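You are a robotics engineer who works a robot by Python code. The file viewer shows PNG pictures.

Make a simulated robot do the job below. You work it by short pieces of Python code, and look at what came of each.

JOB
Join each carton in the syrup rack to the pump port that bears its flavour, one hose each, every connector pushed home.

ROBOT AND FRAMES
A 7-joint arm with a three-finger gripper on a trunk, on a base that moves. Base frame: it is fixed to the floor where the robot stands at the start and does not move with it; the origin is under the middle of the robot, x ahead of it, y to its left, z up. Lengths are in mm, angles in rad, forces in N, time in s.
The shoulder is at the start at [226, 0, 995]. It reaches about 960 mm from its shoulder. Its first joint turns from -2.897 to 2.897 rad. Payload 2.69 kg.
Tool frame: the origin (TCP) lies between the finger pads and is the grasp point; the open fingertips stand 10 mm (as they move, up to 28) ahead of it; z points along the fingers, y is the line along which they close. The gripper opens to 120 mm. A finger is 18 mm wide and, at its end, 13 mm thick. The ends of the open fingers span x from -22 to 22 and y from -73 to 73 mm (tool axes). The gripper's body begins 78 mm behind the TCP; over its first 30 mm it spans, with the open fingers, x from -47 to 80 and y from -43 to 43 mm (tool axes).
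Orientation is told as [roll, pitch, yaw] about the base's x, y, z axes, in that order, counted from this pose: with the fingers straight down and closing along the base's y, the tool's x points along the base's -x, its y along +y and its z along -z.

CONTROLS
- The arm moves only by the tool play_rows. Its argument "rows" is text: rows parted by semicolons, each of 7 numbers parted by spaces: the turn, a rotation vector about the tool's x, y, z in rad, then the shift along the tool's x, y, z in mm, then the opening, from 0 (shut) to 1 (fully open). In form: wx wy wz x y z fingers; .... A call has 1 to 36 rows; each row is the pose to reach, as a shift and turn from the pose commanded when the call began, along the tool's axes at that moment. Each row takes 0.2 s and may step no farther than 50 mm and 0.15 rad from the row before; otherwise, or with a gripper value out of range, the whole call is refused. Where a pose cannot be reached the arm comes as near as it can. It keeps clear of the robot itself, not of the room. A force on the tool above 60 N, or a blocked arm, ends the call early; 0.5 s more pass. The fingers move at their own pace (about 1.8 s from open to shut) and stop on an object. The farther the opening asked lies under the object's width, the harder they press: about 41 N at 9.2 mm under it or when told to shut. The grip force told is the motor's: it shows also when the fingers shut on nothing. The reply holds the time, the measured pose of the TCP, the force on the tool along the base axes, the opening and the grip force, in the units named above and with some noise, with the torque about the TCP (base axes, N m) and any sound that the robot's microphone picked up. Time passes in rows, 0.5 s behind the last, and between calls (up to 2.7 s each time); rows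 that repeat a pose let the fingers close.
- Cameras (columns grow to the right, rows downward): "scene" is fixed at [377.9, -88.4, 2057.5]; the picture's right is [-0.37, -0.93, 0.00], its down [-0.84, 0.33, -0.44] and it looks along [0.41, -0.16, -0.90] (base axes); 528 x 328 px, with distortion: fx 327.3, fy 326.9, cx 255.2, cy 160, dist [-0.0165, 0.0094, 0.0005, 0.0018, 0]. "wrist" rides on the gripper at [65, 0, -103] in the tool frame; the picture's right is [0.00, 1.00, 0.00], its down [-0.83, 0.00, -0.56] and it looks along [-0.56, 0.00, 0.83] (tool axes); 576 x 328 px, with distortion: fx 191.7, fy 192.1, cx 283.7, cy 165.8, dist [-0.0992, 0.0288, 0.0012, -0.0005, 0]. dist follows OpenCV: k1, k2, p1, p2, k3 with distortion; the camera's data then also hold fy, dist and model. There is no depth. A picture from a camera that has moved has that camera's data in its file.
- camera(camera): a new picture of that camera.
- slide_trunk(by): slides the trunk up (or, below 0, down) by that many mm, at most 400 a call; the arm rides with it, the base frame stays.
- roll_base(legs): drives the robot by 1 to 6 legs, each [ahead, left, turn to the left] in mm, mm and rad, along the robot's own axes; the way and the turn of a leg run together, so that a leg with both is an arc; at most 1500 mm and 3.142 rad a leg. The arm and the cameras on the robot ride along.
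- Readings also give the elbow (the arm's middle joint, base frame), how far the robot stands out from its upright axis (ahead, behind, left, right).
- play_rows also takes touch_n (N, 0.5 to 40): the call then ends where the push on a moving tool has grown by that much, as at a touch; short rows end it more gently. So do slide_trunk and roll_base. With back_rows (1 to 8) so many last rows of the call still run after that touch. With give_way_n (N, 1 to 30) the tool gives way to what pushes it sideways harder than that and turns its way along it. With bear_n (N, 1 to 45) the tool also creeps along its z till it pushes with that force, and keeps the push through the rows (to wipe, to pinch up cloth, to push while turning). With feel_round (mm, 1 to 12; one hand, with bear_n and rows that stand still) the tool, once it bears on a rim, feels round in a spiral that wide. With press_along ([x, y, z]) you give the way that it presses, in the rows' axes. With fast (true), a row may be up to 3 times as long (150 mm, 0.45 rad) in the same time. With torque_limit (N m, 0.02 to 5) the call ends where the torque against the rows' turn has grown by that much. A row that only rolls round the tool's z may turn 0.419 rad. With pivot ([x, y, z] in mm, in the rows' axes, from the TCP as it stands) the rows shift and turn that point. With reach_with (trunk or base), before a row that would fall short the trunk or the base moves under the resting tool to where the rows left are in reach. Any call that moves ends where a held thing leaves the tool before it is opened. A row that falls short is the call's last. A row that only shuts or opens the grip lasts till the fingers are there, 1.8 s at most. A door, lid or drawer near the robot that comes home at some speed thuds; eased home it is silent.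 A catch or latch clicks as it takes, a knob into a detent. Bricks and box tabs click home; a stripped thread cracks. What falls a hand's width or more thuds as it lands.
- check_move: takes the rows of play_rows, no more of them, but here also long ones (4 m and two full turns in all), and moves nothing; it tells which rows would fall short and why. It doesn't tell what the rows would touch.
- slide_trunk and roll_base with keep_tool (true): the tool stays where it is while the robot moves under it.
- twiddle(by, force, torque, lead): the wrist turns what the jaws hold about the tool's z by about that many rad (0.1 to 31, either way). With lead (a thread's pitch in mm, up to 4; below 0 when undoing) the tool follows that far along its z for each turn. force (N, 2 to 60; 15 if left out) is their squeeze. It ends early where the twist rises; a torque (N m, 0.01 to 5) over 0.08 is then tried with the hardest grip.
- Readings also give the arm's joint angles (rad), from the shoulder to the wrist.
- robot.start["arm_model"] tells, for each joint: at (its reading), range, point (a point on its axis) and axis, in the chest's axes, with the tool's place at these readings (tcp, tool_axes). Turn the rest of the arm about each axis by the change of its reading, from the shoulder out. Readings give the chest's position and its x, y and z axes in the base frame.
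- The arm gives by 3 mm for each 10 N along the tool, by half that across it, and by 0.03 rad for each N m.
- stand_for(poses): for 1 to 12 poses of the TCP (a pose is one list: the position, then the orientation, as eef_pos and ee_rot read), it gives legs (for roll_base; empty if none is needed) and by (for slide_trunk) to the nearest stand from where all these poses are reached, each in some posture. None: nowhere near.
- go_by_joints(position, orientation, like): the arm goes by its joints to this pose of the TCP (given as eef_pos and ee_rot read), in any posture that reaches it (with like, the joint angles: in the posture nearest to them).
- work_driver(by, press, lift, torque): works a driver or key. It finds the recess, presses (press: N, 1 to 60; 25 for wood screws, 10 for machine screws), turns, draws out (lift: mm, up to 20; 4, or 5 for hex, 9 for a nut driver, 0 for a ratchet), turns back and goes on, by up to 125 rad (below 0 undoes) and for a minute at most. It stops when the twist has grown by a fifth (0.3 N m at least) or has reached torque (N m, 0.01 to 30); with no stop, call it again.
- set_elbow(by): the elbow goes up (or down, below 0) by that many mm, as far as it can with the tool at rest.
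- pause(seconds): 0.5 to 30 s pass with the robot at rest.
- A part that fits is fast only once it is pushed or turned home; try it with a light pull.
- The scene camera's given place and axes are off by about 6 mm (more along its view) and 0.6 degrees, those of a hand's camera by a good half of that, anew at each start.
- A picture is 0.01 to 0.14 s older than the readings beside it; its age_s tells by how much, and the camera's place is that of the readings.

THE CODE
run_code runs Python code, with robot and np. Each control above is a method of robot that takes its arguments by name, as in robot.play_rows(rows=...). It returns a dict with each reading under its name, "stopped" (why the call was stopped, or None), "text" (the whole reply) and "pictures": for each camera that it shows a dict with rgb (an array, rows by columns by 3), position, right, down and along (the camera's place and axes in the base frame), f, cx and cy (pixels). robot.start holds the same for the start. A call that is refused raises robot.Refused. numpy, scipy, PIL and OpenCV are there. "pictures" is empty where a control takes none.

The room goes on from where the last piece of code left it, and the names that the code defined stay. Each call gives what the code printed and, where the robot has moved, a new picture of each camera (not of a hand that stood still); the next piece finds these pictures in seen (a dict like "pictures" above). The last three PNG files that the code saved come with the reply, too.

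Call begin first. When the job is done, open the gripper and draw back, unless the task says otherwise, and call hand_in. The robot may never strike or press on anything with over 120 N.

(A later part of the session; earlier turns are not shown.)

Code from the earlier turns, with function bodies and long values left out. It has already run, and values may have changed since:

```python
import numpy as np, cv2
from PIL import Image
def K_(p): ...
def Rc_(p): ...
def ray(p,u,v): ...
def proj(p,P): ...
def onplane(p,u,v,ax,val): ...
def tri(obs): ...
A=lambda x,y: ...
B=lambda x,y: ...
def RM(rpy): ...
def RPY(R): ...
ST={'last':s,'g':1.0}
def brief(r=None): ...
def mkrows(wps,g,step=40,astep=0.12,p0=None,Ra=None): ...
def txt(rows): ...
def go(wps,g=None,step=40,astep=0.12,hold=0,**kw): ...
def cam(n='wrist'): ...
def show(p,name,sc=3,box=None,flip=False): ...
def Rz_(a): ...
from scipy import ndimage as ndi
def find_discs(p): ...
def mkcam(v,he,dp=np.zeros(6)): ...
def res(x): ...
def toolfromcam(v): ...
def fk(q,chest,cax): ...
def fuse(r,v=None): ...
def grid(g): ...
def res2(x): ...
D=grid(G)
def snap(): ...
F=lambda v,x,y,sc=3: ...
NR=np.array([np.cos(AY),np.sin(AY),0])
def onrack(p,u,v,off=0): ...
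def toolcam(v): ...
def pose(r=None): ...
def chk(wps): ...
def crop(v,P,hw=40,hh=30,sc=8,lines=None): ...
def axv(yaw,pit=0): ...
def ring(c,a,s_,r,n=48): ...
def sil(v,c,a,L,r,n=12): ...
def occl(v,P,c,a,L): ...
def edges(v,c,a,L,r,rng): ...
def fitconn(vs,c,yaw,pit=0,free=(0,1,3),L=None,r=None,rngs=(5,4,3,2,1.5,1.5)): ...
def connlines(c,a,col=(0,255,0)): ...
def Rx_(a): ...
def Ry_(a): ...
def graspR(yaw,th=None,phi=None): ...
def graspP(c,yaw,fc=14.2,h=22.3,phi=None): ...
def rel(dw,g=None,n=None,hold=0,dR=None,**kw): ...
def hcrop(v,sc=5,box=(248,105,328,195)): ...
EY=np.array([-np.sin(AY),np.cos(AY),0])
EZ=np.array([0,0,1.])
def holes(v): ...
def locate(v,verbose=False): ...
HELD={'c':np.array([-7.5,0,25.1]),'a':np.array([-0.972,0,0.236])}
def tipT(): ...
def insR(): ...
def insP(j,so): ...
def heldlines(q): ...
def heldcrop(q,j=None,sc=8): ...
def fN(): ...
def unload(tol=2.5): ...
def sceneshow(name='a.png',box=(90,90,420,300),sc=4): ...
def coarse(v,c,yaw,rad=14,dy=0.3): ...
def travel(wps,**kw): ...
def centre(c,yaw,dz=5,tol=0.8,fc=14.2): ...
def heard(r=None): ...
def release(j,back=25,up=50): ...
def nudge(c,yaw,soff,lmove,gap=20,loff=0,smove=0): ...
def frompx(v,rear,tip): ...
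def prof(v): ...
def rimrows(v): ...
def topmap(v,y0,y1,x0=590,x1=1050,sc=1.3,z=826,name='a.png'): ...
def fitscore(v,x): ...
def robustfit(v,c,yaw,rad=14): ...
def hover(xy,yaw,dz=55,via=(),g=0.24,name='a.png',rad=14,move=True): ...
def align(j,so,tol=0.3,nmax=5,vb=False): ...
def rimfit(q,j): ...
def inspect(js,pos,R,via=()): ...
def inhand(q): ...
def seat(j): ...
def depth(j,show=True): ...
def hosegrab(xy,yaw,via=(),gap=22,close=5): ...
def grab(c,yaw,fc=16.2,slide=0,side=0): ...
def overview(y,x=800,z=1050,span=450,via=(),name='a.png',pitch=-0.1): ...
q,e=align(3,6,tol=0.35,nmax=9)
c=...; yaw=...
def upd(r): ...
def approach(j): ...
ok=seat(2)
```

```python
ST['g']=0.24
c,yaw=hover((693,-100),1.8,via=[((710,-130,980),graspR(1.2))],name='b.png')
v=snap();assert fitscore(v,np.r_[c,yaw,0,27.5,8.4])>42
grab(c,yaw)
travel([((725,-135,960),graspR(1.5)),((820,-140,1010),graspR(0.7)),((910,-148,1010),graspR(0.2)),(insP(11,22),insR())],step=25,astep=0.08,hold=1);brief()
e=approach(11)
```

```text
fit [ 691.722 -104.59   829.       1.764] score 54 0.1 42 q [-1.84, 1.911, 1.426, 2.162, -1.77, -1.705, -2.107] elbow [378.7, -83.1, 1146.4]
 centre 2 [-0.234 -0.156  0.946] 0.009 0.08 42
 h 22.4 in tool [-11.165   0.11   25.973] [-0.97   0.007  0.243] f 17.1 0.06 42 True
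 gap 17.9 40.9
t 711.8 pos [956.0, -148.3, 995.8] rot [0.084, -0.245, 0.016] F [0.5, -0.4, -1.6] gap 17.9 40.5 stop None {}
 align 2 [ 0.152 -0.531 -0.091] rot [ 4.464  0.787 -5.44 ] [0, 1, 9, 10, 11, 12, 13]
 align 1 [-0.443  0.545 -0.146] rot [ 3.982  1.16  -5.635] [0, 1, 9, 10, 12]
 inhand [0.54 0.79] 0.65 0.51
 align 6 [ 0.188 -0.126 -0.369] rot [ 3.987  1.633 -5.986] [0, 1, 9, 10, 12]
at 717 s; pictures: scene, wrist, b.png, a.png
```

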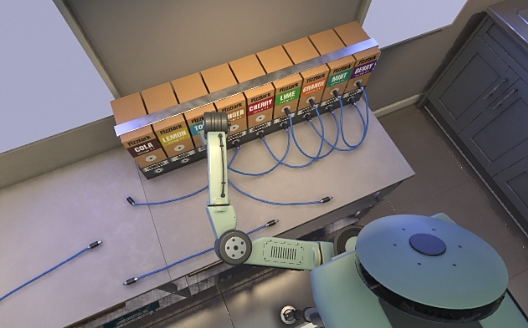

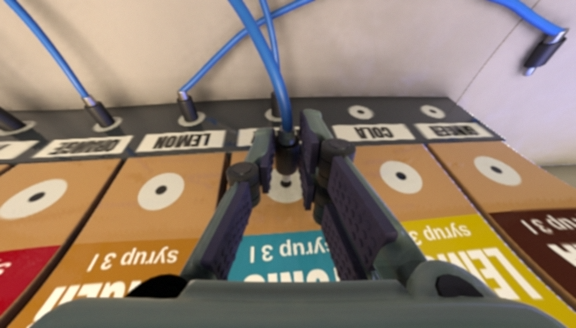

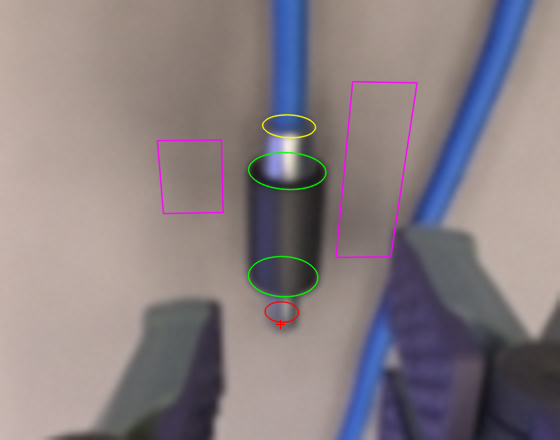

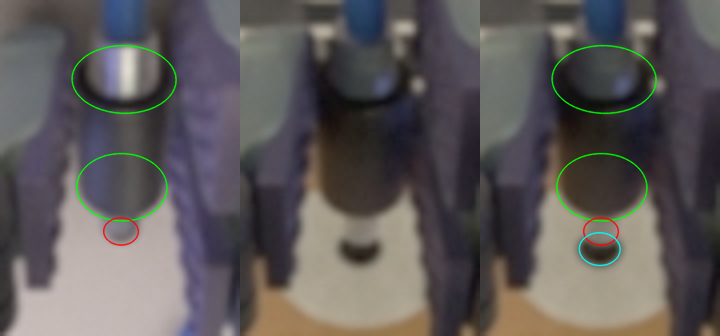

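```python
ok=seat(11)
if ok:
    release(11)
    travel([((880,-170,1070),None),((790,-330,1040),graspR(-0.9))])
    r=upd(robot.roll_base(legs=[[-90,110,0]]));print(r['robot x, y, heading']);brief()
    S=cam('scene')
    c,yaw=hover((678,-515),-1.57,via=[((680,-490,990),graspR(-1.57))],rad=22)
```

```text
tip [ 7.  0. -0.] F [ 2.1  1.2 -0.1] T [0.04, -0.05, 0.05] touch
 tip [14.8  0.3 -0.1] F [-10.   -1.2  -0.5] T [-0.06, 0.22, -0.07]  heard: snap
 tip [15.7  0.3 -0.1] F [-11.1  -1.4   0.7] T [-0.03, 0.21, -0.02] 
 tip [15.7  0.4 -0.2] F [-18.4  -0.4  -2.2] T [-0.1, 0.34, 0.03] 
 tip [15.7  0.4 -0.1] F [-4.3 -1.  -0.8] T [0.01, 0.15, 0.06] 
snap True
t 730.1 pos [967.5, -150.2, 1046.3] rot [0.09, -0.237, 0.01] F [0.5, 0.3, 0.1] gap 31.6 0.0 stop None {}
[123.6, -318.2, 0.007]
t 734.4 pos [696.4, -230.3, 1037.0] rot [0.09, -0.244, -0.93] F [-0.5, 0.7, 0.0] gap 31.6 0.1 stop None {}
fit [ 669.978 -501.153  829.      -1.559] score 56 0.1 42 q [-0.824, 1.791, 1.309, 2.321, -1.831, -1.361, 0.047] elbow [608.1, -79.8, 1108.6]
at 737 s; pictures: scene, wrist, b.png, a.png
```

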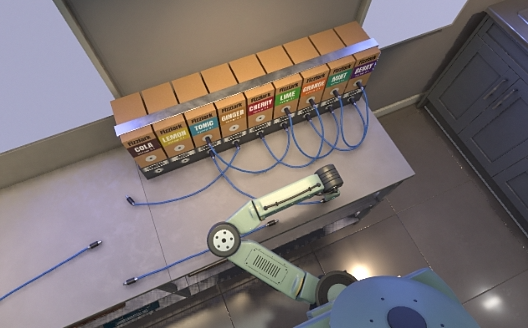

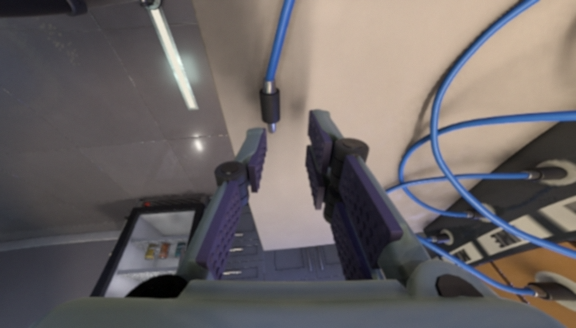

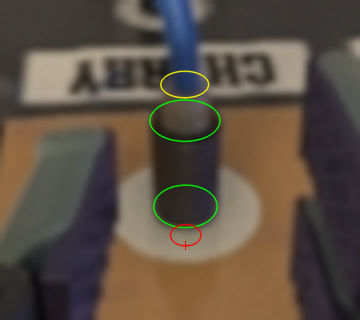

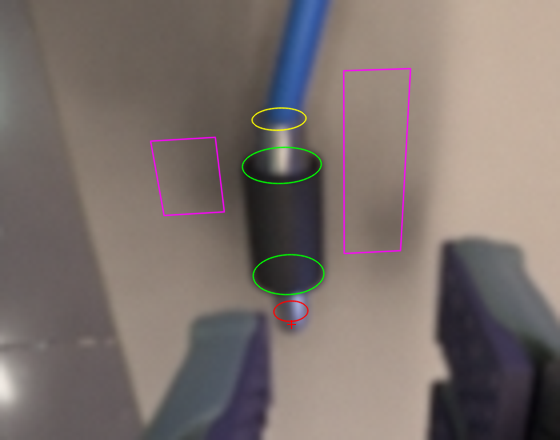

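```python
grab(c,yaw)
travel([((695,-465,960),graspR(-1.5)),((800,-410,1025),graspR(-0.8)),((900,-375,1020),graspR(-0.2)),(insP(13,22),insR())],step=25,astep=0.08,hold=1);brief()
e=approach(13)
```

```text
centre 0 [-0.371 -0.385 -2.478] 0.004 0.08 42
 h 22.6 in tool [-8.913  0.294 25.373] [-0.971  0.007  0.239] f 14.7 0.07 42 True
 gap 18.4 40.2
t 750.0 pos [964.0, -368.6, 998.8] rot [0.094, -0.237, 0.005] F [0.9, 0.2, -0.5] gap 18.4 41.0 stop None {}
 align 2 [-0.61  -0.852  0.026] rot [-5.356 -2.549  2.443] [1, 12, 13]
 align 1 [-0.823  0.19   0.975] rot [-4.096 -2.884  3.   ] [12]
 inhand [0.8  0.07] 0.51 -0.35
 align 6 [ 0.191  0.253 -0.17 ] rot [-4.378 -2.43   2.777] [12]
at 755 s; pictures: scene, wrist, a.png
```

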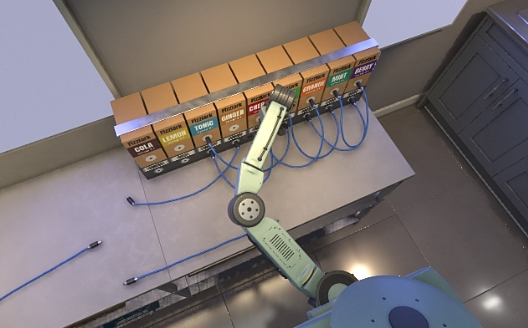

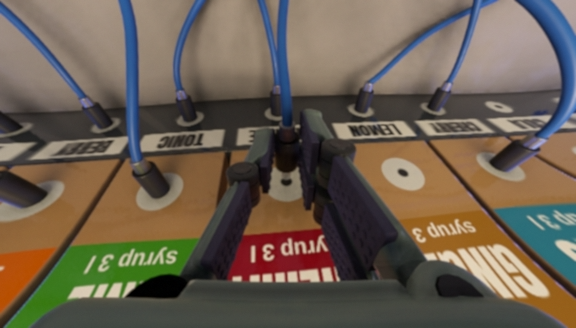

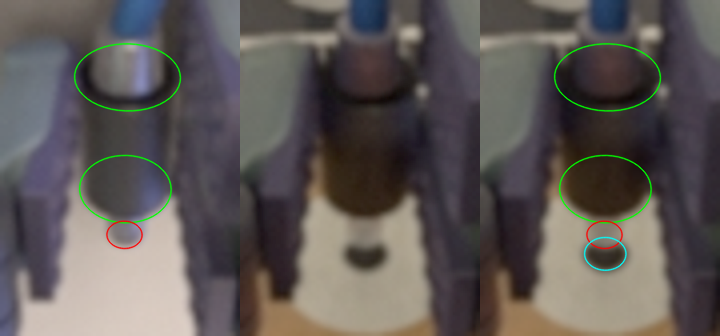

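```python
ok=seat(13)
if ok:
    release(13)
    travel([((880,-340,1070),None),((760,-150,1050),RM([0,-0.1,0.03]))])
    r=upd(robot.roll_base(legs=[[80,250,0]]));print(r['robot x, y, heading']);brief()
    ov=overview(200,x=850,z=1030,pitch=0.05)
```

```text
tip [ 3.6  0.3 -0. ] F [-0.6  0.2 -2.7] T [0.0, 0.11, 0.03] touch
 tip [ 9.5  0.3 -0.1] F [-4.4  0.7 -4.1] T [-0.02, 0.2, 0.04] 
 tip [15.6  0.2 -0.1] F [-11.2   0.9  -1.5] T [0.02, 0.27, 0.04]  heard: snap
 tip [15.7  0.1 -0.1] F [-18.5   0.9  -2.8] T [0.0, 0.4, 0.07] 
 tip [15.7 -0.1  0.1] F [-4.7  1.4 -0.7] T [0.03, 0.14, 0.04] 
snap True
t 766.9 pos [976.1, -369.3, 1048.8] rot [0.089, -0.234, 0.009] F [-1.6, -1.2, -0.3] gap 31.6 0.1 stop None {}
[196.3, -67.6, 0.009]
t 771.8 pos [836.0, 98.0, 1048.6] rot [0.004, -0.107, 0.031] F [0.0, 0.4, -0.2] gap 31.6 0.1 stop None {}
at 773 s; pictures: scene, wrist, b.png, a.png
```

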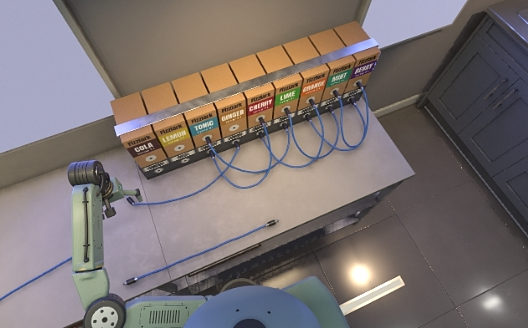

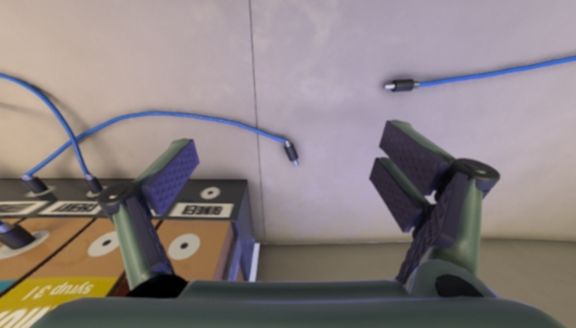

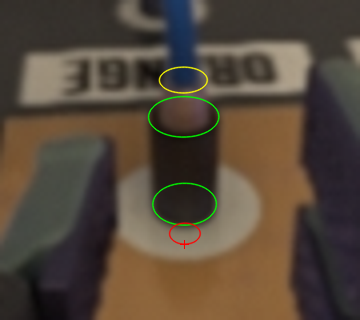

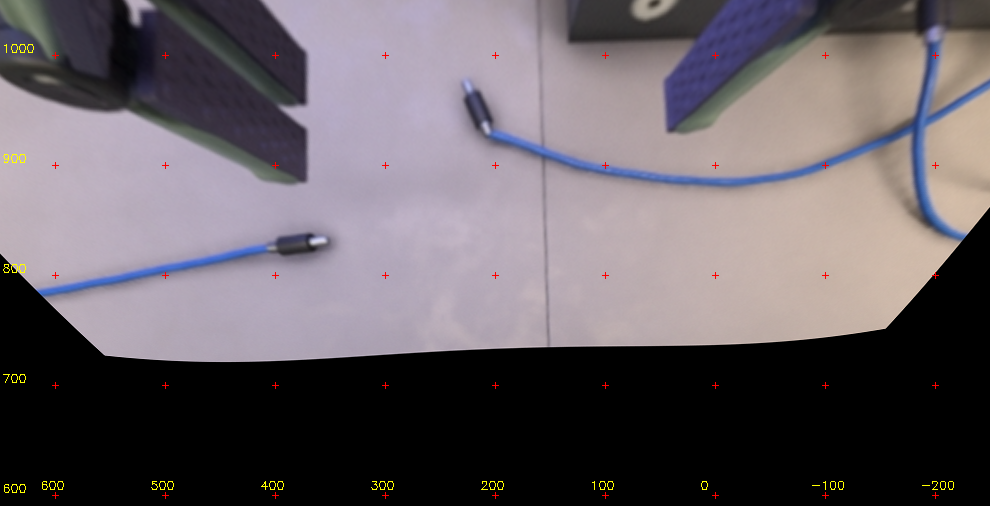

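```python
ST['g']=0.24
c,yaw=hover((951,215),0.42,name='b.png')
v=snap();assert fitscore(v,np.r_[c,yaw,0,27.5,8.4])>42
grab(c,yaw)
travel([((900,185,915),graspR(1.4)),((820,150,915),graspR(1.8)),((750,125,905),graspR(1.95)),((750,132,868),graspR(1.95))],step=20,astep=0.08,hold=1);brief()
r=rel([0,0,-20],n=16,touch_n=4);brief()
r=rel([0,0,0],g=0.24,hold=2);r=rel([0,0,70],n=4)
c,yaw=hover((828,378),-1.48,via=[((790,280,980),graspR(0.2)),((822,390,960),graspR(-1.48))])
```

```text
fit [947.881 216.088 829.      0.424] score 56 0.07 42 q [-1.319, 1.805, 1.503, 1.691, -1.578, -1.496, -0.789] elbow [542.5, 261.2, 1111.4]
 centre 2 [ 0.373 -0.337  0.725] 0.008 0.07 42
 h 23.3 in tool [-9.74  -0.475 25.477] [-0.972  0.002  0.237] f 15.5 0.11 42 True
 gap 17.8 41.0
t 788.3 pos [748.6, 131.8, 864.9] rot [0.084, -0.248, 1.93] F [-0.6, -0.3, -0.5] gap 17.8 40.5 stop None {}
t 791.8 pos [749.5, 133.9, 852.3] rot [0.084, -0.249, 1.926] F [1.1, 0.2, 0.0] gap 17.8 41.2 stop stopped in row 15: the force on the tool changed by as much as was asked; the commanded pose now lies on the row's line, as far along as the tool got {}
Traceback (most recent call last):
  File "code86", line 9, in <module>
    c,yaw=hover((828,378),-1.48,via=[((790,280,980),graspR(0.2)),((822,390,960),graspR(-1.48))])
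          ~~~~~^^^^^^^^^^^^^^^^^^^^^^^^^^^^^^^^^^^^^^^^^^^^^^^^^^^^^^^^^^^^^^^^^^^^^^^^^^^^^^^^^
  File "code34", line 15, in hover
    if move: travel(list(via)+[(graspP(c,yaw)+[0,0,dz]-axv(yaw)*5,graspR(yaw))],hold=1)
             ~~~~~~^^^^^^^^^^^^^^^^^^^^^^^^^^^^^^^^^^^^^^^^^^^^^^^^^^^^^^^^^^^^^^^^^^^^
  File "code26", line 15, in travel
    if 'every row' not in t: raise RuntimeError(t)
                             ^^^^^^^^^^^^^^^^^^^^^
RuntimeError: would fall short: row 10, 11 (row 10: joint 2, 7 at its end (1 is at the shoulder); short by 3.0 mm and 1.152 rad; another posture of the arm reaches the last pose; with reach_with the robot looks for a place from which the rows are in reach)
at 794 s; pictures: scene, wrist, b.png
```

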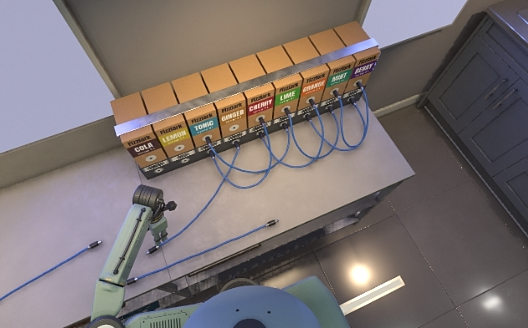

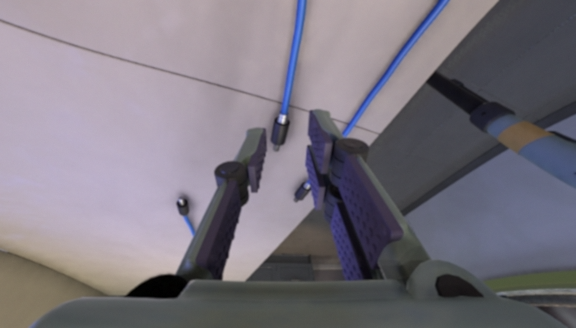

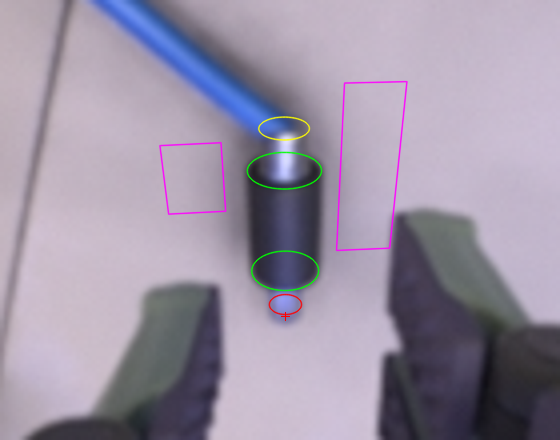

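```python
travel([((790,280,980),graspR(0.2))])
c,yaw=hover((828,378),-1.48,via=[((822,390,960),graspR(-1.48))])
```

```text
fit [827.804 377.224 829.     -1.442] score 53 0.11 42 q [-1.501, 1.642, 1.375, 1.131, -1.813, -1.752, 1.817] elbow [480.8, 288.5, 1062.6]
at 801 s; pictures: scene, wrist, a.png
```

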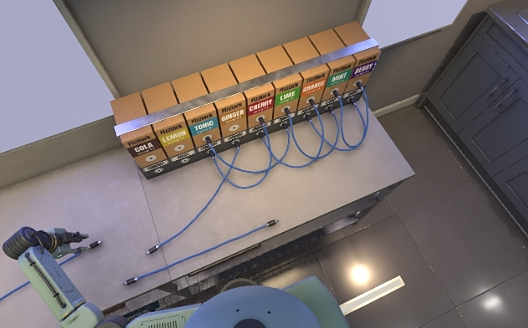

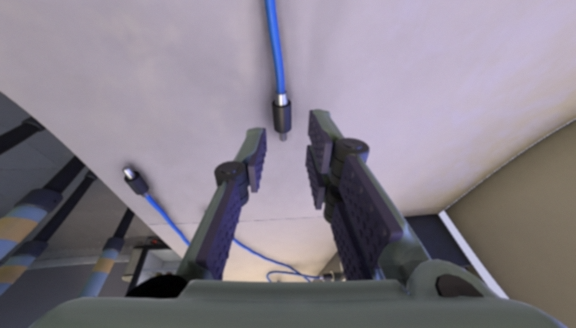

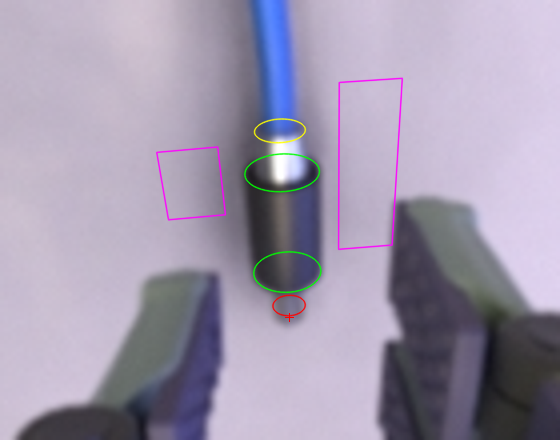

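```python
grab(c,yaw)
travel([((840,200,900),graspR(-1.45)),((865,50,900),graspR(-1.1)),((900,-30,900),graspR(-0.55)),((935,-40,897),graspR(-0.15)),(insP(1,22),insR())],step=25,astep=0.08,hold=1);brief()
e=approach(1)
```

```text
centre 2 [0.347 0.294 0.307] 0.012 0.12 42
 h 22.2 in tool [-12.105  -0.255  26.144] [-0.971 -0.007  0.241] f 18.0 0.09 42 True
 gap 17.9 40.0
t 816.0 pos [951.7, -37.5, 887.2] rot [0.091, -0.24, 0.007] F [-0.3, -0.4, -0.3] gap 17.9 40.8 stop None {}
 align 1 [ 0.288 -0.68   0.035] rot [-0.686  0.642  2.717] [0, 1]
 align 1 [ 1.37  -0.41  -0.496] rot [ 1.401 -1.297  1.85 ] [0]
 inhand [ 0.49 -0.03] 0.37 0.02
 align 5 [ 0.158  0.145 -0.19 ] rot [0.41  1.634 3.142] [0]
at 820 s; pictures: scene, wrist, a.png
```

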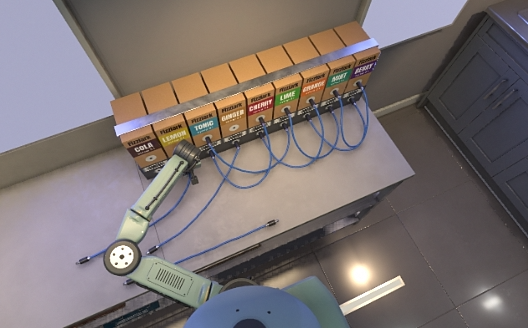

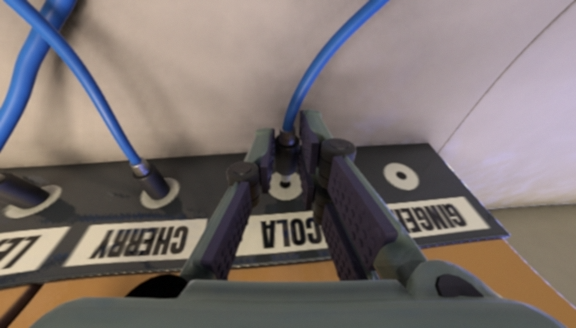

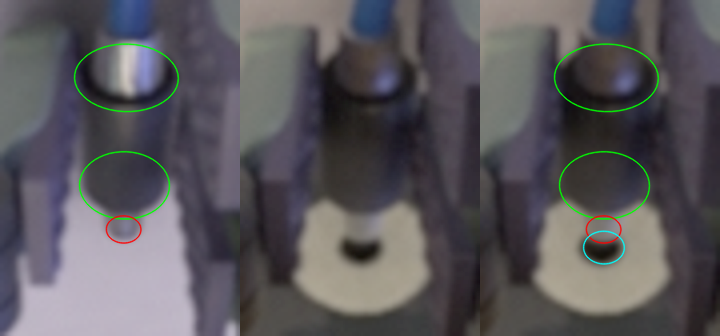

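```python
ok=seat(1)
if ok:
    release(1)
    travel([((880,0,990),None)])
    c,yaw=hover((742,147),1.95,via=[((770,120,970),graspR(1.5))],rad=20)
```

```text
tip [ 6.  -0.1  0.4] F [-0.8 -0.1 -0.2] T [0.01, 0.01, 0.01] touch
 tip [13.4 -0.3  0.2] F [-8.6  1.   3.4] T [0.04, 0.03, 0.09] 
 tip [16.   0.1 -0.2] F [-12.6   0.9   1.9] T [0.03, 0.16, 0.1]  heard: snap
 tip [16.3  0.3 -0.5] F [-17.7  -0.5   4.2] T [-0.01, 0.25, 0.17] 
 tip [16.6  0.4 -0.9] F [-22.7   2.    3.7] T [0.03, 0.37, 0.21] 
 tip [16.  -0.1 -0.3] F [-2.5  0.2  2.2] T [0.02, 0.09, 0.07] 
snap True
t 833.9 pos [961.7, -41.1, 934.9] rot [0.094, -0.241, 0.009] F [-0.2, -0.2, 0.2] gap 31.6 0.1 stop None {}
fit [720.833 159.907 829.      1.871] score 19 0.22 19 q [-1.506, 1.916, 1.454, 2.129, -1.866, -1.74, -2.559] elbow [477.8, 268.4, 1151.8]
at 839 s; pictures: scene, wrist, b.png, a.png
```

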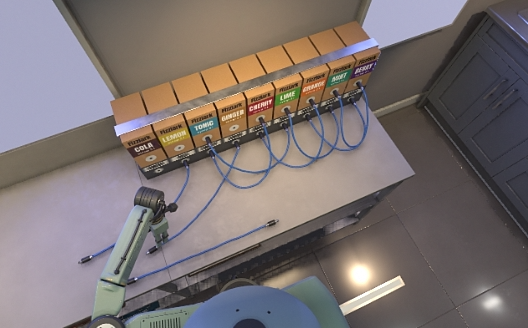

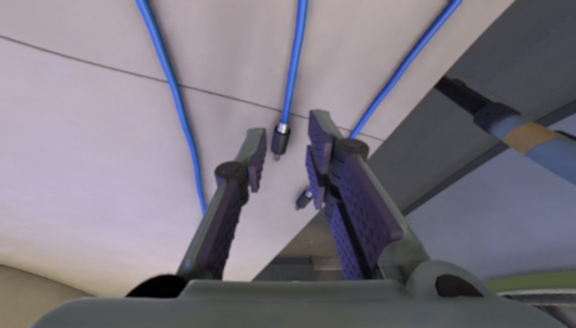

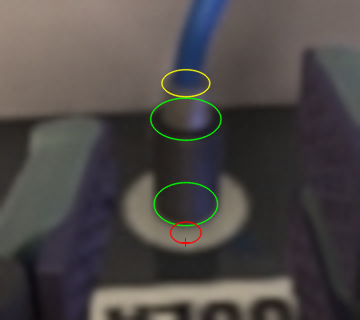

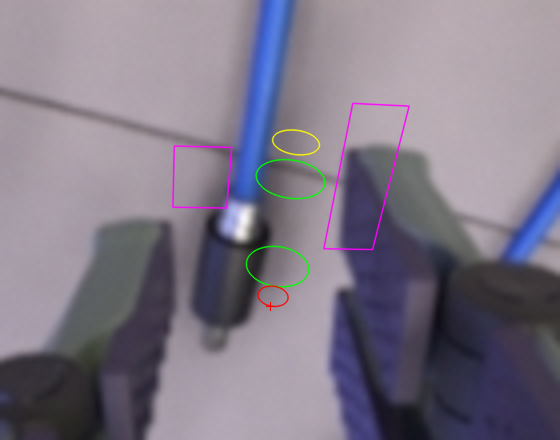

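```python
xy,yaw=frompx(snap(),(284,126),(277,158));print(xy,yaw)
c,yaw=hover(xy,yaw,name='b.png')
v=snap();assert fitscore(v,np.r_[c,yaw,0,27.5,8.4])>42
grab(c,yaw)
travel([((760,110,950),graspR(1.6)),((830,20,1010),graspR(0.8)),((905,-30,1010),graspR(0.2)),(insP(10,22),insR())],step=25,astep=0.08,hold=1);brief()
e=approach(10)
```

```text
[726.566 182.401] 1.777834567774303
fit [729.328 177.976 829.      1.761] score 56 0.06 42 q [-1.621, 1.88, 1.417, 2.173, -1.794, -1.742, -2.314] elbow [435.1, 277.5, 1139.5]
 centre 1 [ 0.59  -0.112 -0.378] 0.009 0.08 42
 h 22.7 in tool [-9.004 -0.098 25.357] [-0.971  0.01   0.239] f 14.8 0.08 42 True
 gap 17.9 40.9
t 853.3 pos [951.5, -40.4, 998.7] rot [0.095, -0.245, 0.008] F [0.4, 0.5, -0.4] gap 17.9 40.9 stop None {}
 align 1 [ 0.132 -0.187 -0.586] rot [-3.442  3.81  -1.85 ] [0, 9, 10, 12]
 align 1 [-1.693 -0.463 -0.034] rot [-1.935  0.301 -2.379] [0, 9]
 inhand [ 0.52 -0.18] 0.71 -0.4
 align 2 [ 0.082 -0.039  0.045] rot [-2.936  3.46  -2.28 ] [0, 9]
at 856 s; pictures: scene, wrist, b.png, a.png
```

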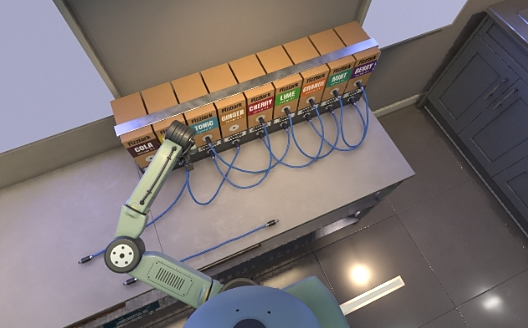

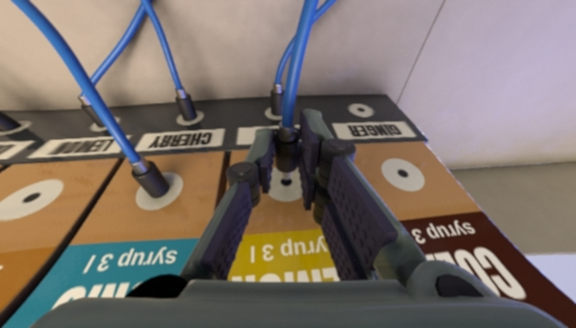

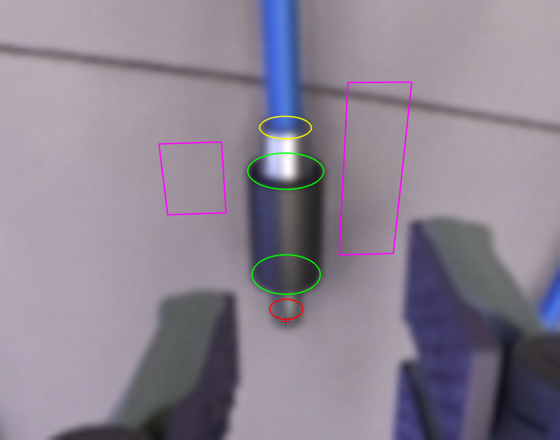

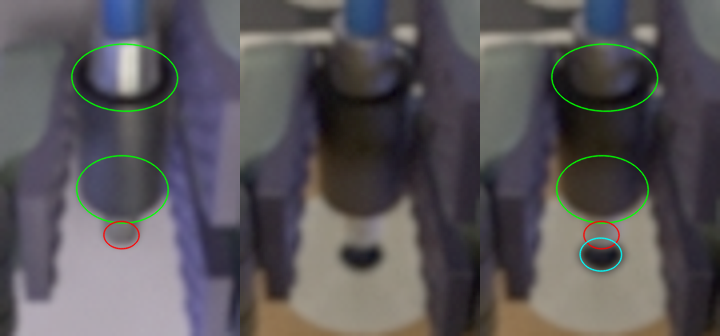

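```python
ok=seat(10)
if ok:
    release(10)
    travel([((880,-60,1070),None),((780,-200,1040),graspR(-0.9))])
    r=upd(robot.roll_base(legs=[[-60,0,0]]));print(r['robot x, y, heading']);brief()
    c,yaw=hover((662,-266),-1.57,via=[((665,-245,980),graspR(-1.57))],rad=18)
```

```text
tip [6.3 0.  0. ] F [ 0.2 -0.1  1.1] T [0.01, -0.1, 0.02] touch
 tip [15.2  0.2 -0.2] F [-9.9  0.5  2.3] T [-0.01, 0.13, 0.04]  heard: snap
 tip [16.1  0.4 -0.3] F [-17.5  -0.3   1.7] T [0.03, 0.24, -0.02] 
 tip [16.   0.2 -0.2] F [-22.6   1.3   1. ] T [0.04, 0.32, 0.1] 
 tip [16.3  0.5 -0.3] F [-3.5 -0.2 -0.1] T [0.01, 0.07, 0.02] 
snap True
t 868.1 pos [966.6, -38.9, 1048.4] rot [0.093, -0.243, 0.009] F [-0.6, 0.0, 0.2] gap 31.5 0.0 stop None {}
[135.1, -67.5, 0.009]
t 871.9 pos [717.9, -201.8, 1039.8] rot [0.088, -0.247, -0.92] F [0.5, 1.1, 1.7] gap 31.5 0.0 stop None {}
fit [ 662.54  -266.912  829.      -1.551] score 52 0.12 42 q [-0.735, 1.548, 1.168, 2.402, -1.745, -1.623, -0.091] elbow [650.6, 152.5, 1023.4]
at 874 s; pictures: scene, wrist, b.png, a.png
```

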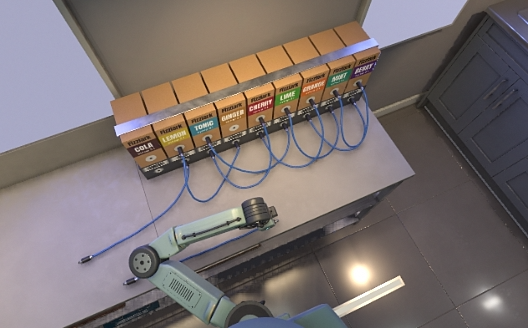

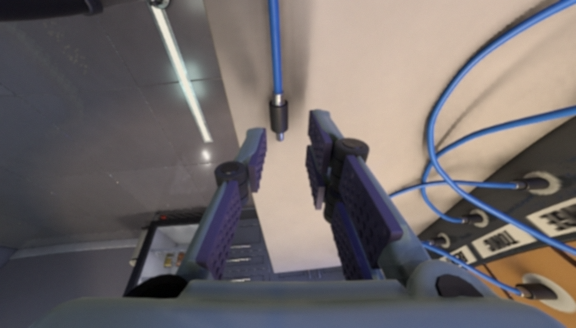

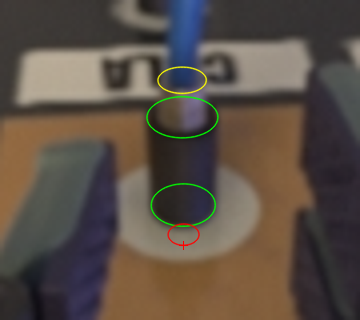

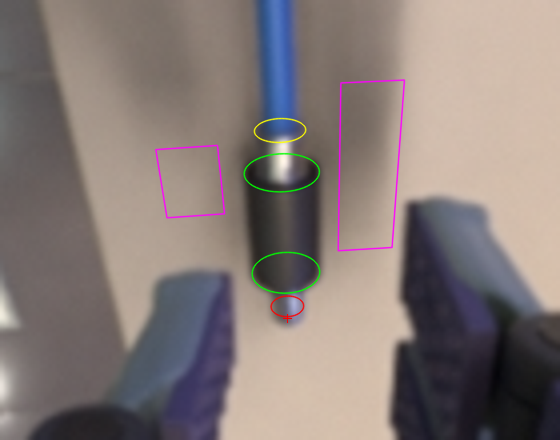

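```python
grab(c,yaw)
travel([((700,-270,980),graspR(-1.4)),((810,-275,1035),graspR(-0.8)),((900,-262,1020),graspR(-0.2)),(insP(12,22),insR())],step=25,astep=0.08,hold=1);brief();print(ST['last']['elbow'])
e=approach(12)
```

```text
centre 3 [ 0.397 -0.184  0.75 ] 0.005 0.07 42
 h 22.6 in tool [-9.43   0.924 25.595] [-0.97   0.005  0.241] f 15.3 0.09 42 True
 gap 18.1 40.1
t 887.9 pos [958.0, -259.8, 995.2] rot [0.083, -0.244, 0.007] F [0.2, -0.7, -0.1] gap 18.1 40.4 stop None {}
[698.1, 3.3, 1134.0]
 align 1 [ 0.027 -0.323 -0.071] rot [ 7.025 -0.053  3.904] [0, 12]
 align 1 [-0.828  0.162 -0.45 ] rot [7.4   0.027 4.789] []
 inhand [0.58 0.09] 0.36 -0.29
 align 8 [0.351 0.22  0.029] rot [7.512 0.097 5.076] []
at 893 s; pictures: scene, wrist, a.png
```

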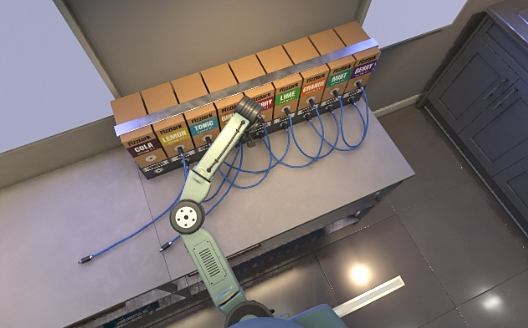

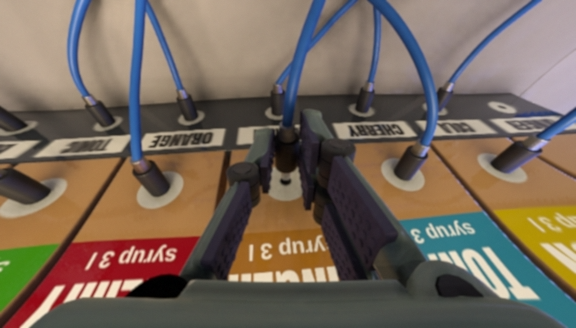

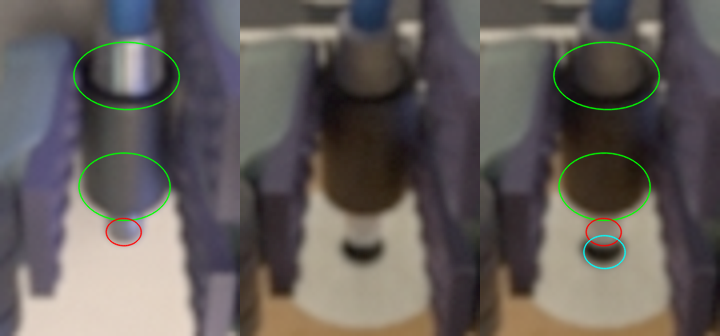

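```python
q,e=align(12,13,tol=0.35,nmax=9)
r=rel(NR*7,n=5)
Image.fromarray(np.hstack(heldcrop(snap(),12,4))).save('a.png')
ok=seat(12)
if ok:
    release(12)
    travel([((890,-200,1070),None)])
    ov=overview(180,x=775,z=1030,pitch=0.0)
```

```text
align 2 [-0.882 -0.146 -0.126] rot [ 5.356 -6.797 -4.321] [12]
 tip [2.2 0.6 0.8] F [-1.6 -2.2 -2.3] T [-0.01, 0.11, -0.1] touch
 tip [ 9.1 -0.   0.1] F [-4.7 -1.9 -2.4] T [-0.09, 0.2, -0.09] 
 tip [15.3  0.  -0.7] F [-9.8 -2.4 -2.1] T [-0.09, 0.26, -0.07]  heard: snap
 tip [15.7 -0.  -0.4] F [-14.5  -0.5  -3.2] T [-0.04, 0.34, 0.02] 
 tip [15.3  0.1 -0.2] F [-22.2  -2.1  -3.6] T [-0.08, 0.55, 0.06] 
 tip [15.9 -0.2  0.4] F [-1.6 -3.1 -2.3] T [-0.01, 0.11, -0.09] 
snap True
t 909.4 pos [970.3, -258.4, 1048.5] rot [0.087, -0.24, 0.007] F [-0.3, 0.2, -0.5] gap 31.4 0.0 stop None {}
at 914 s; pictures: scene, wrist, b.png, a.png
```

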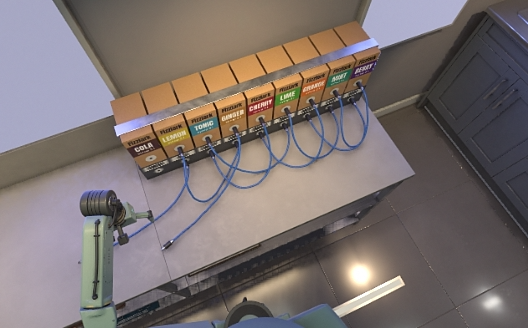

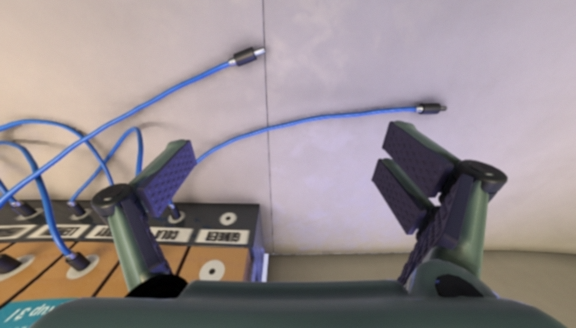

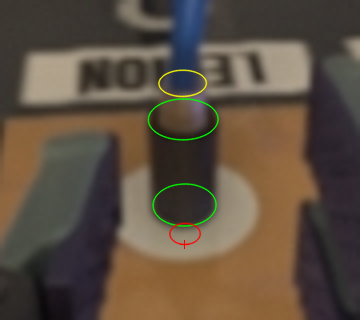

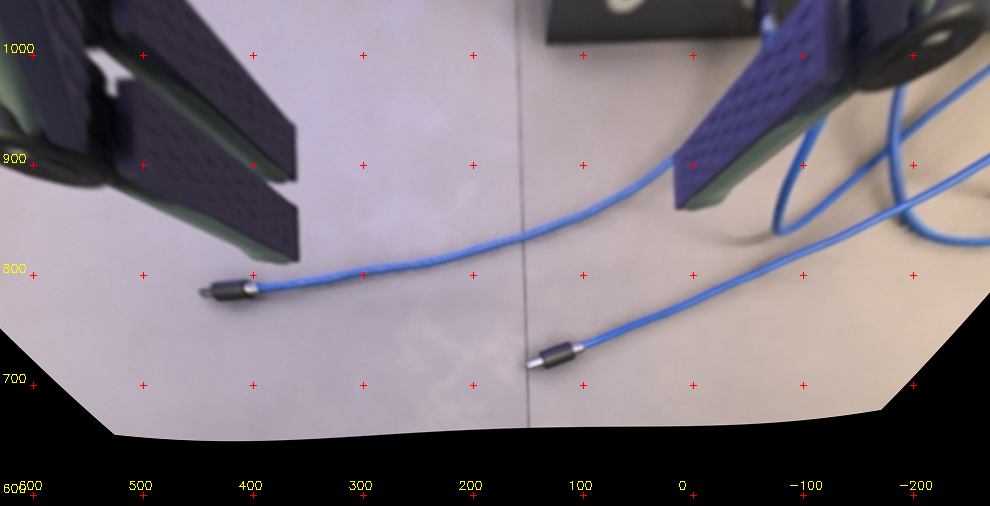

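```python
ST['g']=0.24
c,yaw=hover((727,124),1.93,via=[((745,110,980),graspR(1.3))],name='b.png')
v=snap();assert fitscore(v,np.r_[c,yaw,0,27.5,8.4])>42
grab(c,yaw)
travel([((755,105,915),graspR(1.5)),((830,90,920),graspR(0.8)),((900,75,905),graspR(0.2)),(insP(0,22),insR())],step=25,astep=0.08,hold=1);brief()
q,e=align(0,16,tol=0.8,nmax=3);q,e=align(0,8,tol=1,nmax=2)
dy,dv=inhand(q);print(dy,dv)
HELD['c']=HELD['c']+[0,float(np.clip(dy,-1,1)),0]+np.array([-0.244,0,-0.97])*0.3+HELD['a']*float(np.clip(dv,-1.5,1.5))*0.9
rel(-NR*6,n=2,hold=1);q,e=align(0,13,tol=0.35,nmax=9)
r=rel(NR*7,n=5)
Image.fromarray(np.hstack(heldcrop(snap(),0,4))).save('a.png')
```

```text
fit [725.324 124.705 829.      1.924] score 53 0.11 42 q [-1.333, 1.944, 1.492, 1.995, -1.888, -1.747, -2.576] elbow [472.2, 250.5, 1150.2]
 centre 2 [-0.648  0.373 -0.568] 0.009 0.06 41
 h 22.5 in tool [-9.852  0.621 25.653] [-0.97   0.007  0.241] f 15.8 0.08 42 True
 gap 18.0 40.6
t 931.5 pos [946.2, 70.3, 885.8] rot [0.094, -0.247, 0.014] F [-0.9, -0.6, 0.9] gap 18.0 41.1 stop None {}
 align 2 [-0.962 -0.362  1.096] rot [-5.279  3.778 -8.892] [0]
 align 1 [ 0.479 -0.421  0.811] rot [-4.549  1.09  -9.068] []
0.761597629769881 0.09053075683565363
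 align 8 [-0.084  0.033  0.235] rot [ 6.13  -1.707  5.167] [0]
at 940 s; pictures: scene, wrist, b.png, a.png
```

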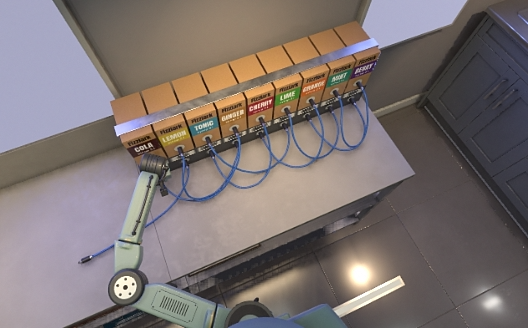

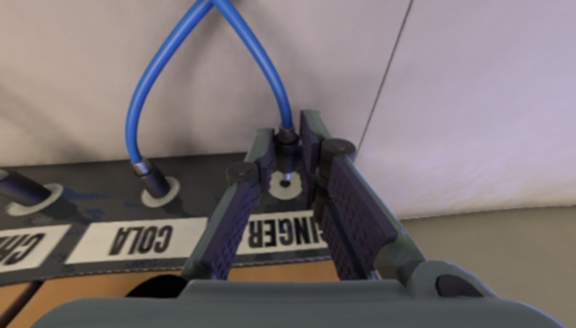

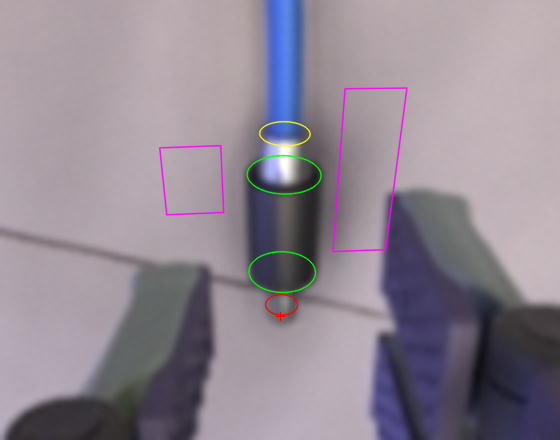

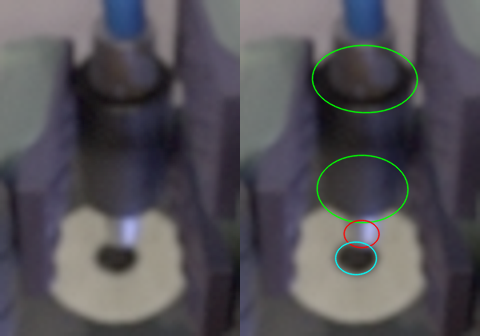

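```python
def nearoff(j):
    """hole centre minus where it should be seen if it lay on the nose's axis (mm, across)"""
    v=snap();p,R=v['tool'];tip=p+R@tipT();so=(D[j]-tip)@NR;P0=tip+NR*so
    t=np.arange(-8,8.01,0.25);Y,Z=np.meshgrid(t,t);uv=proj(v,P0+Y.reshape(-1,1)*EY+Z.reshape(-1,1)*EZ)
    I=ndi.map_coordinates(v['rgb'].astype(float).mean(2),[uv[:,1],uv[:,0]],order=1).reshape(Y.shape)
    wht=np.percentile(I[Z>5],70);lo=I[(np.hypot(Y,Z)<5)&(Z>-1)].min();m=np.clip((wht-I)/(wht-lo),0,1)*(Z>0.5)
    m=m*(m>0.25);y0=(m*Y).sum()/m.sum()
    col=I[:,np.abs(t-y0)<1].mean(1);k=np.nonzero((col<(wht+lo)/2)&(t>0))[0].max();return so,y0,t[k]-4.2
for i in range(6):
    so,y0,z0=nearoff(0);print(round(so,1),round(y0,2),round(z0,2))
    if abs(y0)<0.4 and abs(z0)<0.7: break
    rel(EY*y0*0.6+EZ*z0*0.4,hold=1)
Image.fromarray(np.hstack(heldcrop(snap(),0,4))).save('a.png')
ok=seat(0)
if ok:
    release(0)
    travel([((880,150,990),None)])
    c,yaw=hover((786,422),1.68,via=[((800,380,970),graspR(1.4))],rad=22,name='c.png')
```

```text
8.2 -0.9 -0.2
8.3 -0.93 -0.45
6.9 0.42 0.3
6.5 -0.16 -0.7
7.0 -0.26 -0.7
7.9 -0.13 0.05
 tip [ 6.4 -0.2  0.5] F [ 2.5 -0.3  0.4] T [-0.02, -0.07, 0.03] touch
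 tip [14.9  0.4 -0.1] F [-9.8  1.2  0.2] T [0.02, 0.19, 0.08]  heard: snap
 tip [15.6  0.2  0.1] F [-16.    1.9   2. ] T [0.02, 0.22, 0.09] 
 tip [15.8 -0.  -0.1] F [-23.1   0.1   3.4] T [0.02, 0.33, 0.09] 
 tip [16.3  0.1 -0.1] F [-3.2  1.2 -0.1] T [0.04, 0.06, 0.1] 
snap True
t 955.3 pos [962.0, 67.8, 938.9] rot [0.084, -0.242, 0.007] F [-0.3, -1.0, -0.6] gap 31.3 0.2 stop None {}
fit [785.209 414.962 829.      1.653] score 53 0.11 42 q [-1.361, 1.792, 1.548, 1.237, -1.524, -1.745, -1.51] elbow [465.1, 269.0, 1094.6]
at 960 s; pictures: scene, wrist, a.png, b.png, c.png
```

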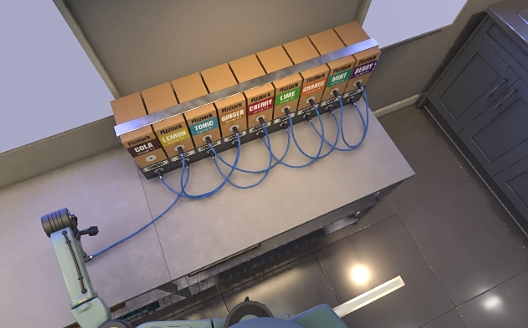

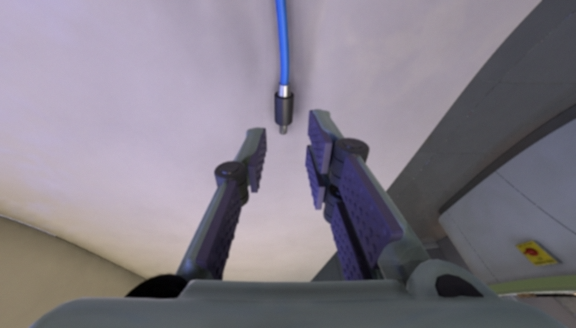

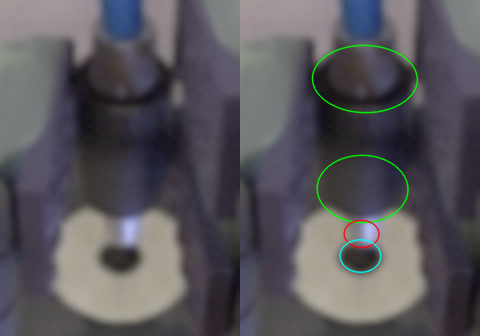

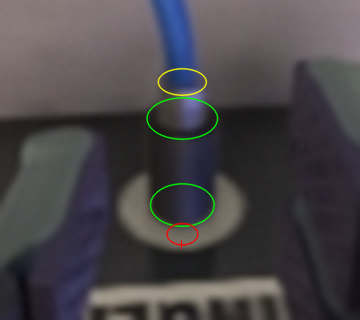

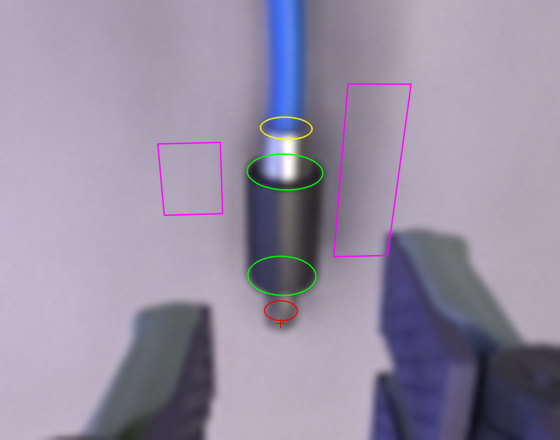

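```python
grab(c,yaw)
travel([((795,360,950),graspR(1.5)),((840,220,1005),graspR(0.9)),((900,100,1010),graspR(0.3)),(insP(9,22),insR())],step=25,astep=0.08,hold=1);brief()
q,e=align(9,16,tol=0.8,nmax=3);rel(NR*8,n=4,hold=1);q=snap()
dy,dv=inhand(q);print(dy,dv)
HELD['c']=HELD['c']+[0,float(np.clip(dy,-1,1)),0]+np.array([-0.244,0,-0.97])*0.3+HELD['a']*float(np.clip(dv,-1.5,1.5))*0.9
for i in range(7):
    so,y0,z0=nearoff(9);print(round(so,1),round(y0,2),round(z0,2))
    if abs(y0)<0.4 and abs(z0)<0.6: break
    rel(EY*y0*0.6+EZ*z0*0.4,hold=1)
Image.fromarray(np.hstack(heldcrop(snap(),9,4))).save('a.png')
```

```text
centre 2 [ 0.251  0.02  -0.173] 0.009 0.1 42
 h 22.4 in tool [-11.47   -0.703  25.902] [-0.971  0.007  0.239] f 17.3 0.09 42 True
 gap 18.0 40.7
t 974.5 pos [947.4, 68.5, 995.6] rot [0.094, -0.238, 0.015] F [-0.2, -0.3, 0.1] gap 18.0 40.9 stop None {}
 align 2 [-0.603  0.274  1.272] rot [-5.494 -1.668 -7.429] [9]
0.7404517983505297 -0.49420323959888496
7.0 -0.11 0.8
7.6 -0.27 -0.2
at 977 s; pictures: scene, wrist, a.png
```

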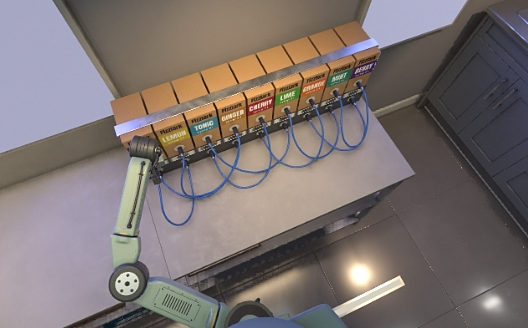

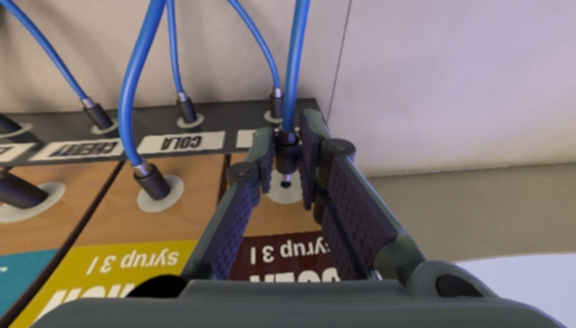

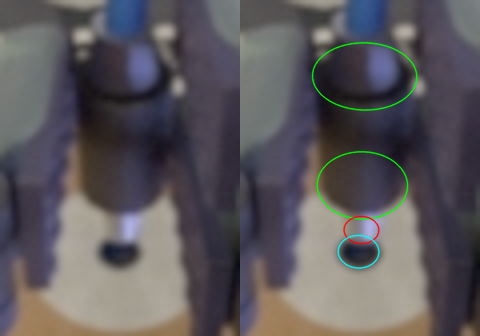

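```python
ok=seat(9)
if ok:
    release(9)
    ST['g']=1.0
    travel([((900,60,1080),None),((800,-90,1080),RM([0,-0.35,0.03]))],hold=3);FV=[snap()];show(FV[0],'a.png',2.6,flip=True)
```

```text
tip [3.1 0.5 0.4] F [ 0.6 -0.8 -0.7] T [-0.03, -0.02, -0.06] touch
 tip [ 9.5 -0.1 -0.1] F [-5.5 -2.2 -2.3] T [-0.06, 0.21, -0.05] 
 tip [15.5  0.3 -0.2] F [-10.1  -2.3   1. ] T [-0.02, 0.18, -0.07]  heard: snap
 tip [15.9  0.1  0.2] F [-17.3  -2.1   0.5] T [-0.04, 0.27, 0.02] 
 tip [16.3  0.4 -0.7] F [-23.4  -1.7  -3.1] T [-0.09, 0.42, 0.04] 
 tip [15.6 -0.1 -0.3] F [-4.  -2.1  0. ] T [-0.01, 0.14, -0.04] 
snap True
t 991.7 pos [959.1, 69.8, 1047.4] rot [0.092, -0.24, 0.009] F [-0.3, 1.2, -0.1] gap 30.9 0.0 stop None {}
at 994 s; pictures: scene, wrist, b.png, a.png
```

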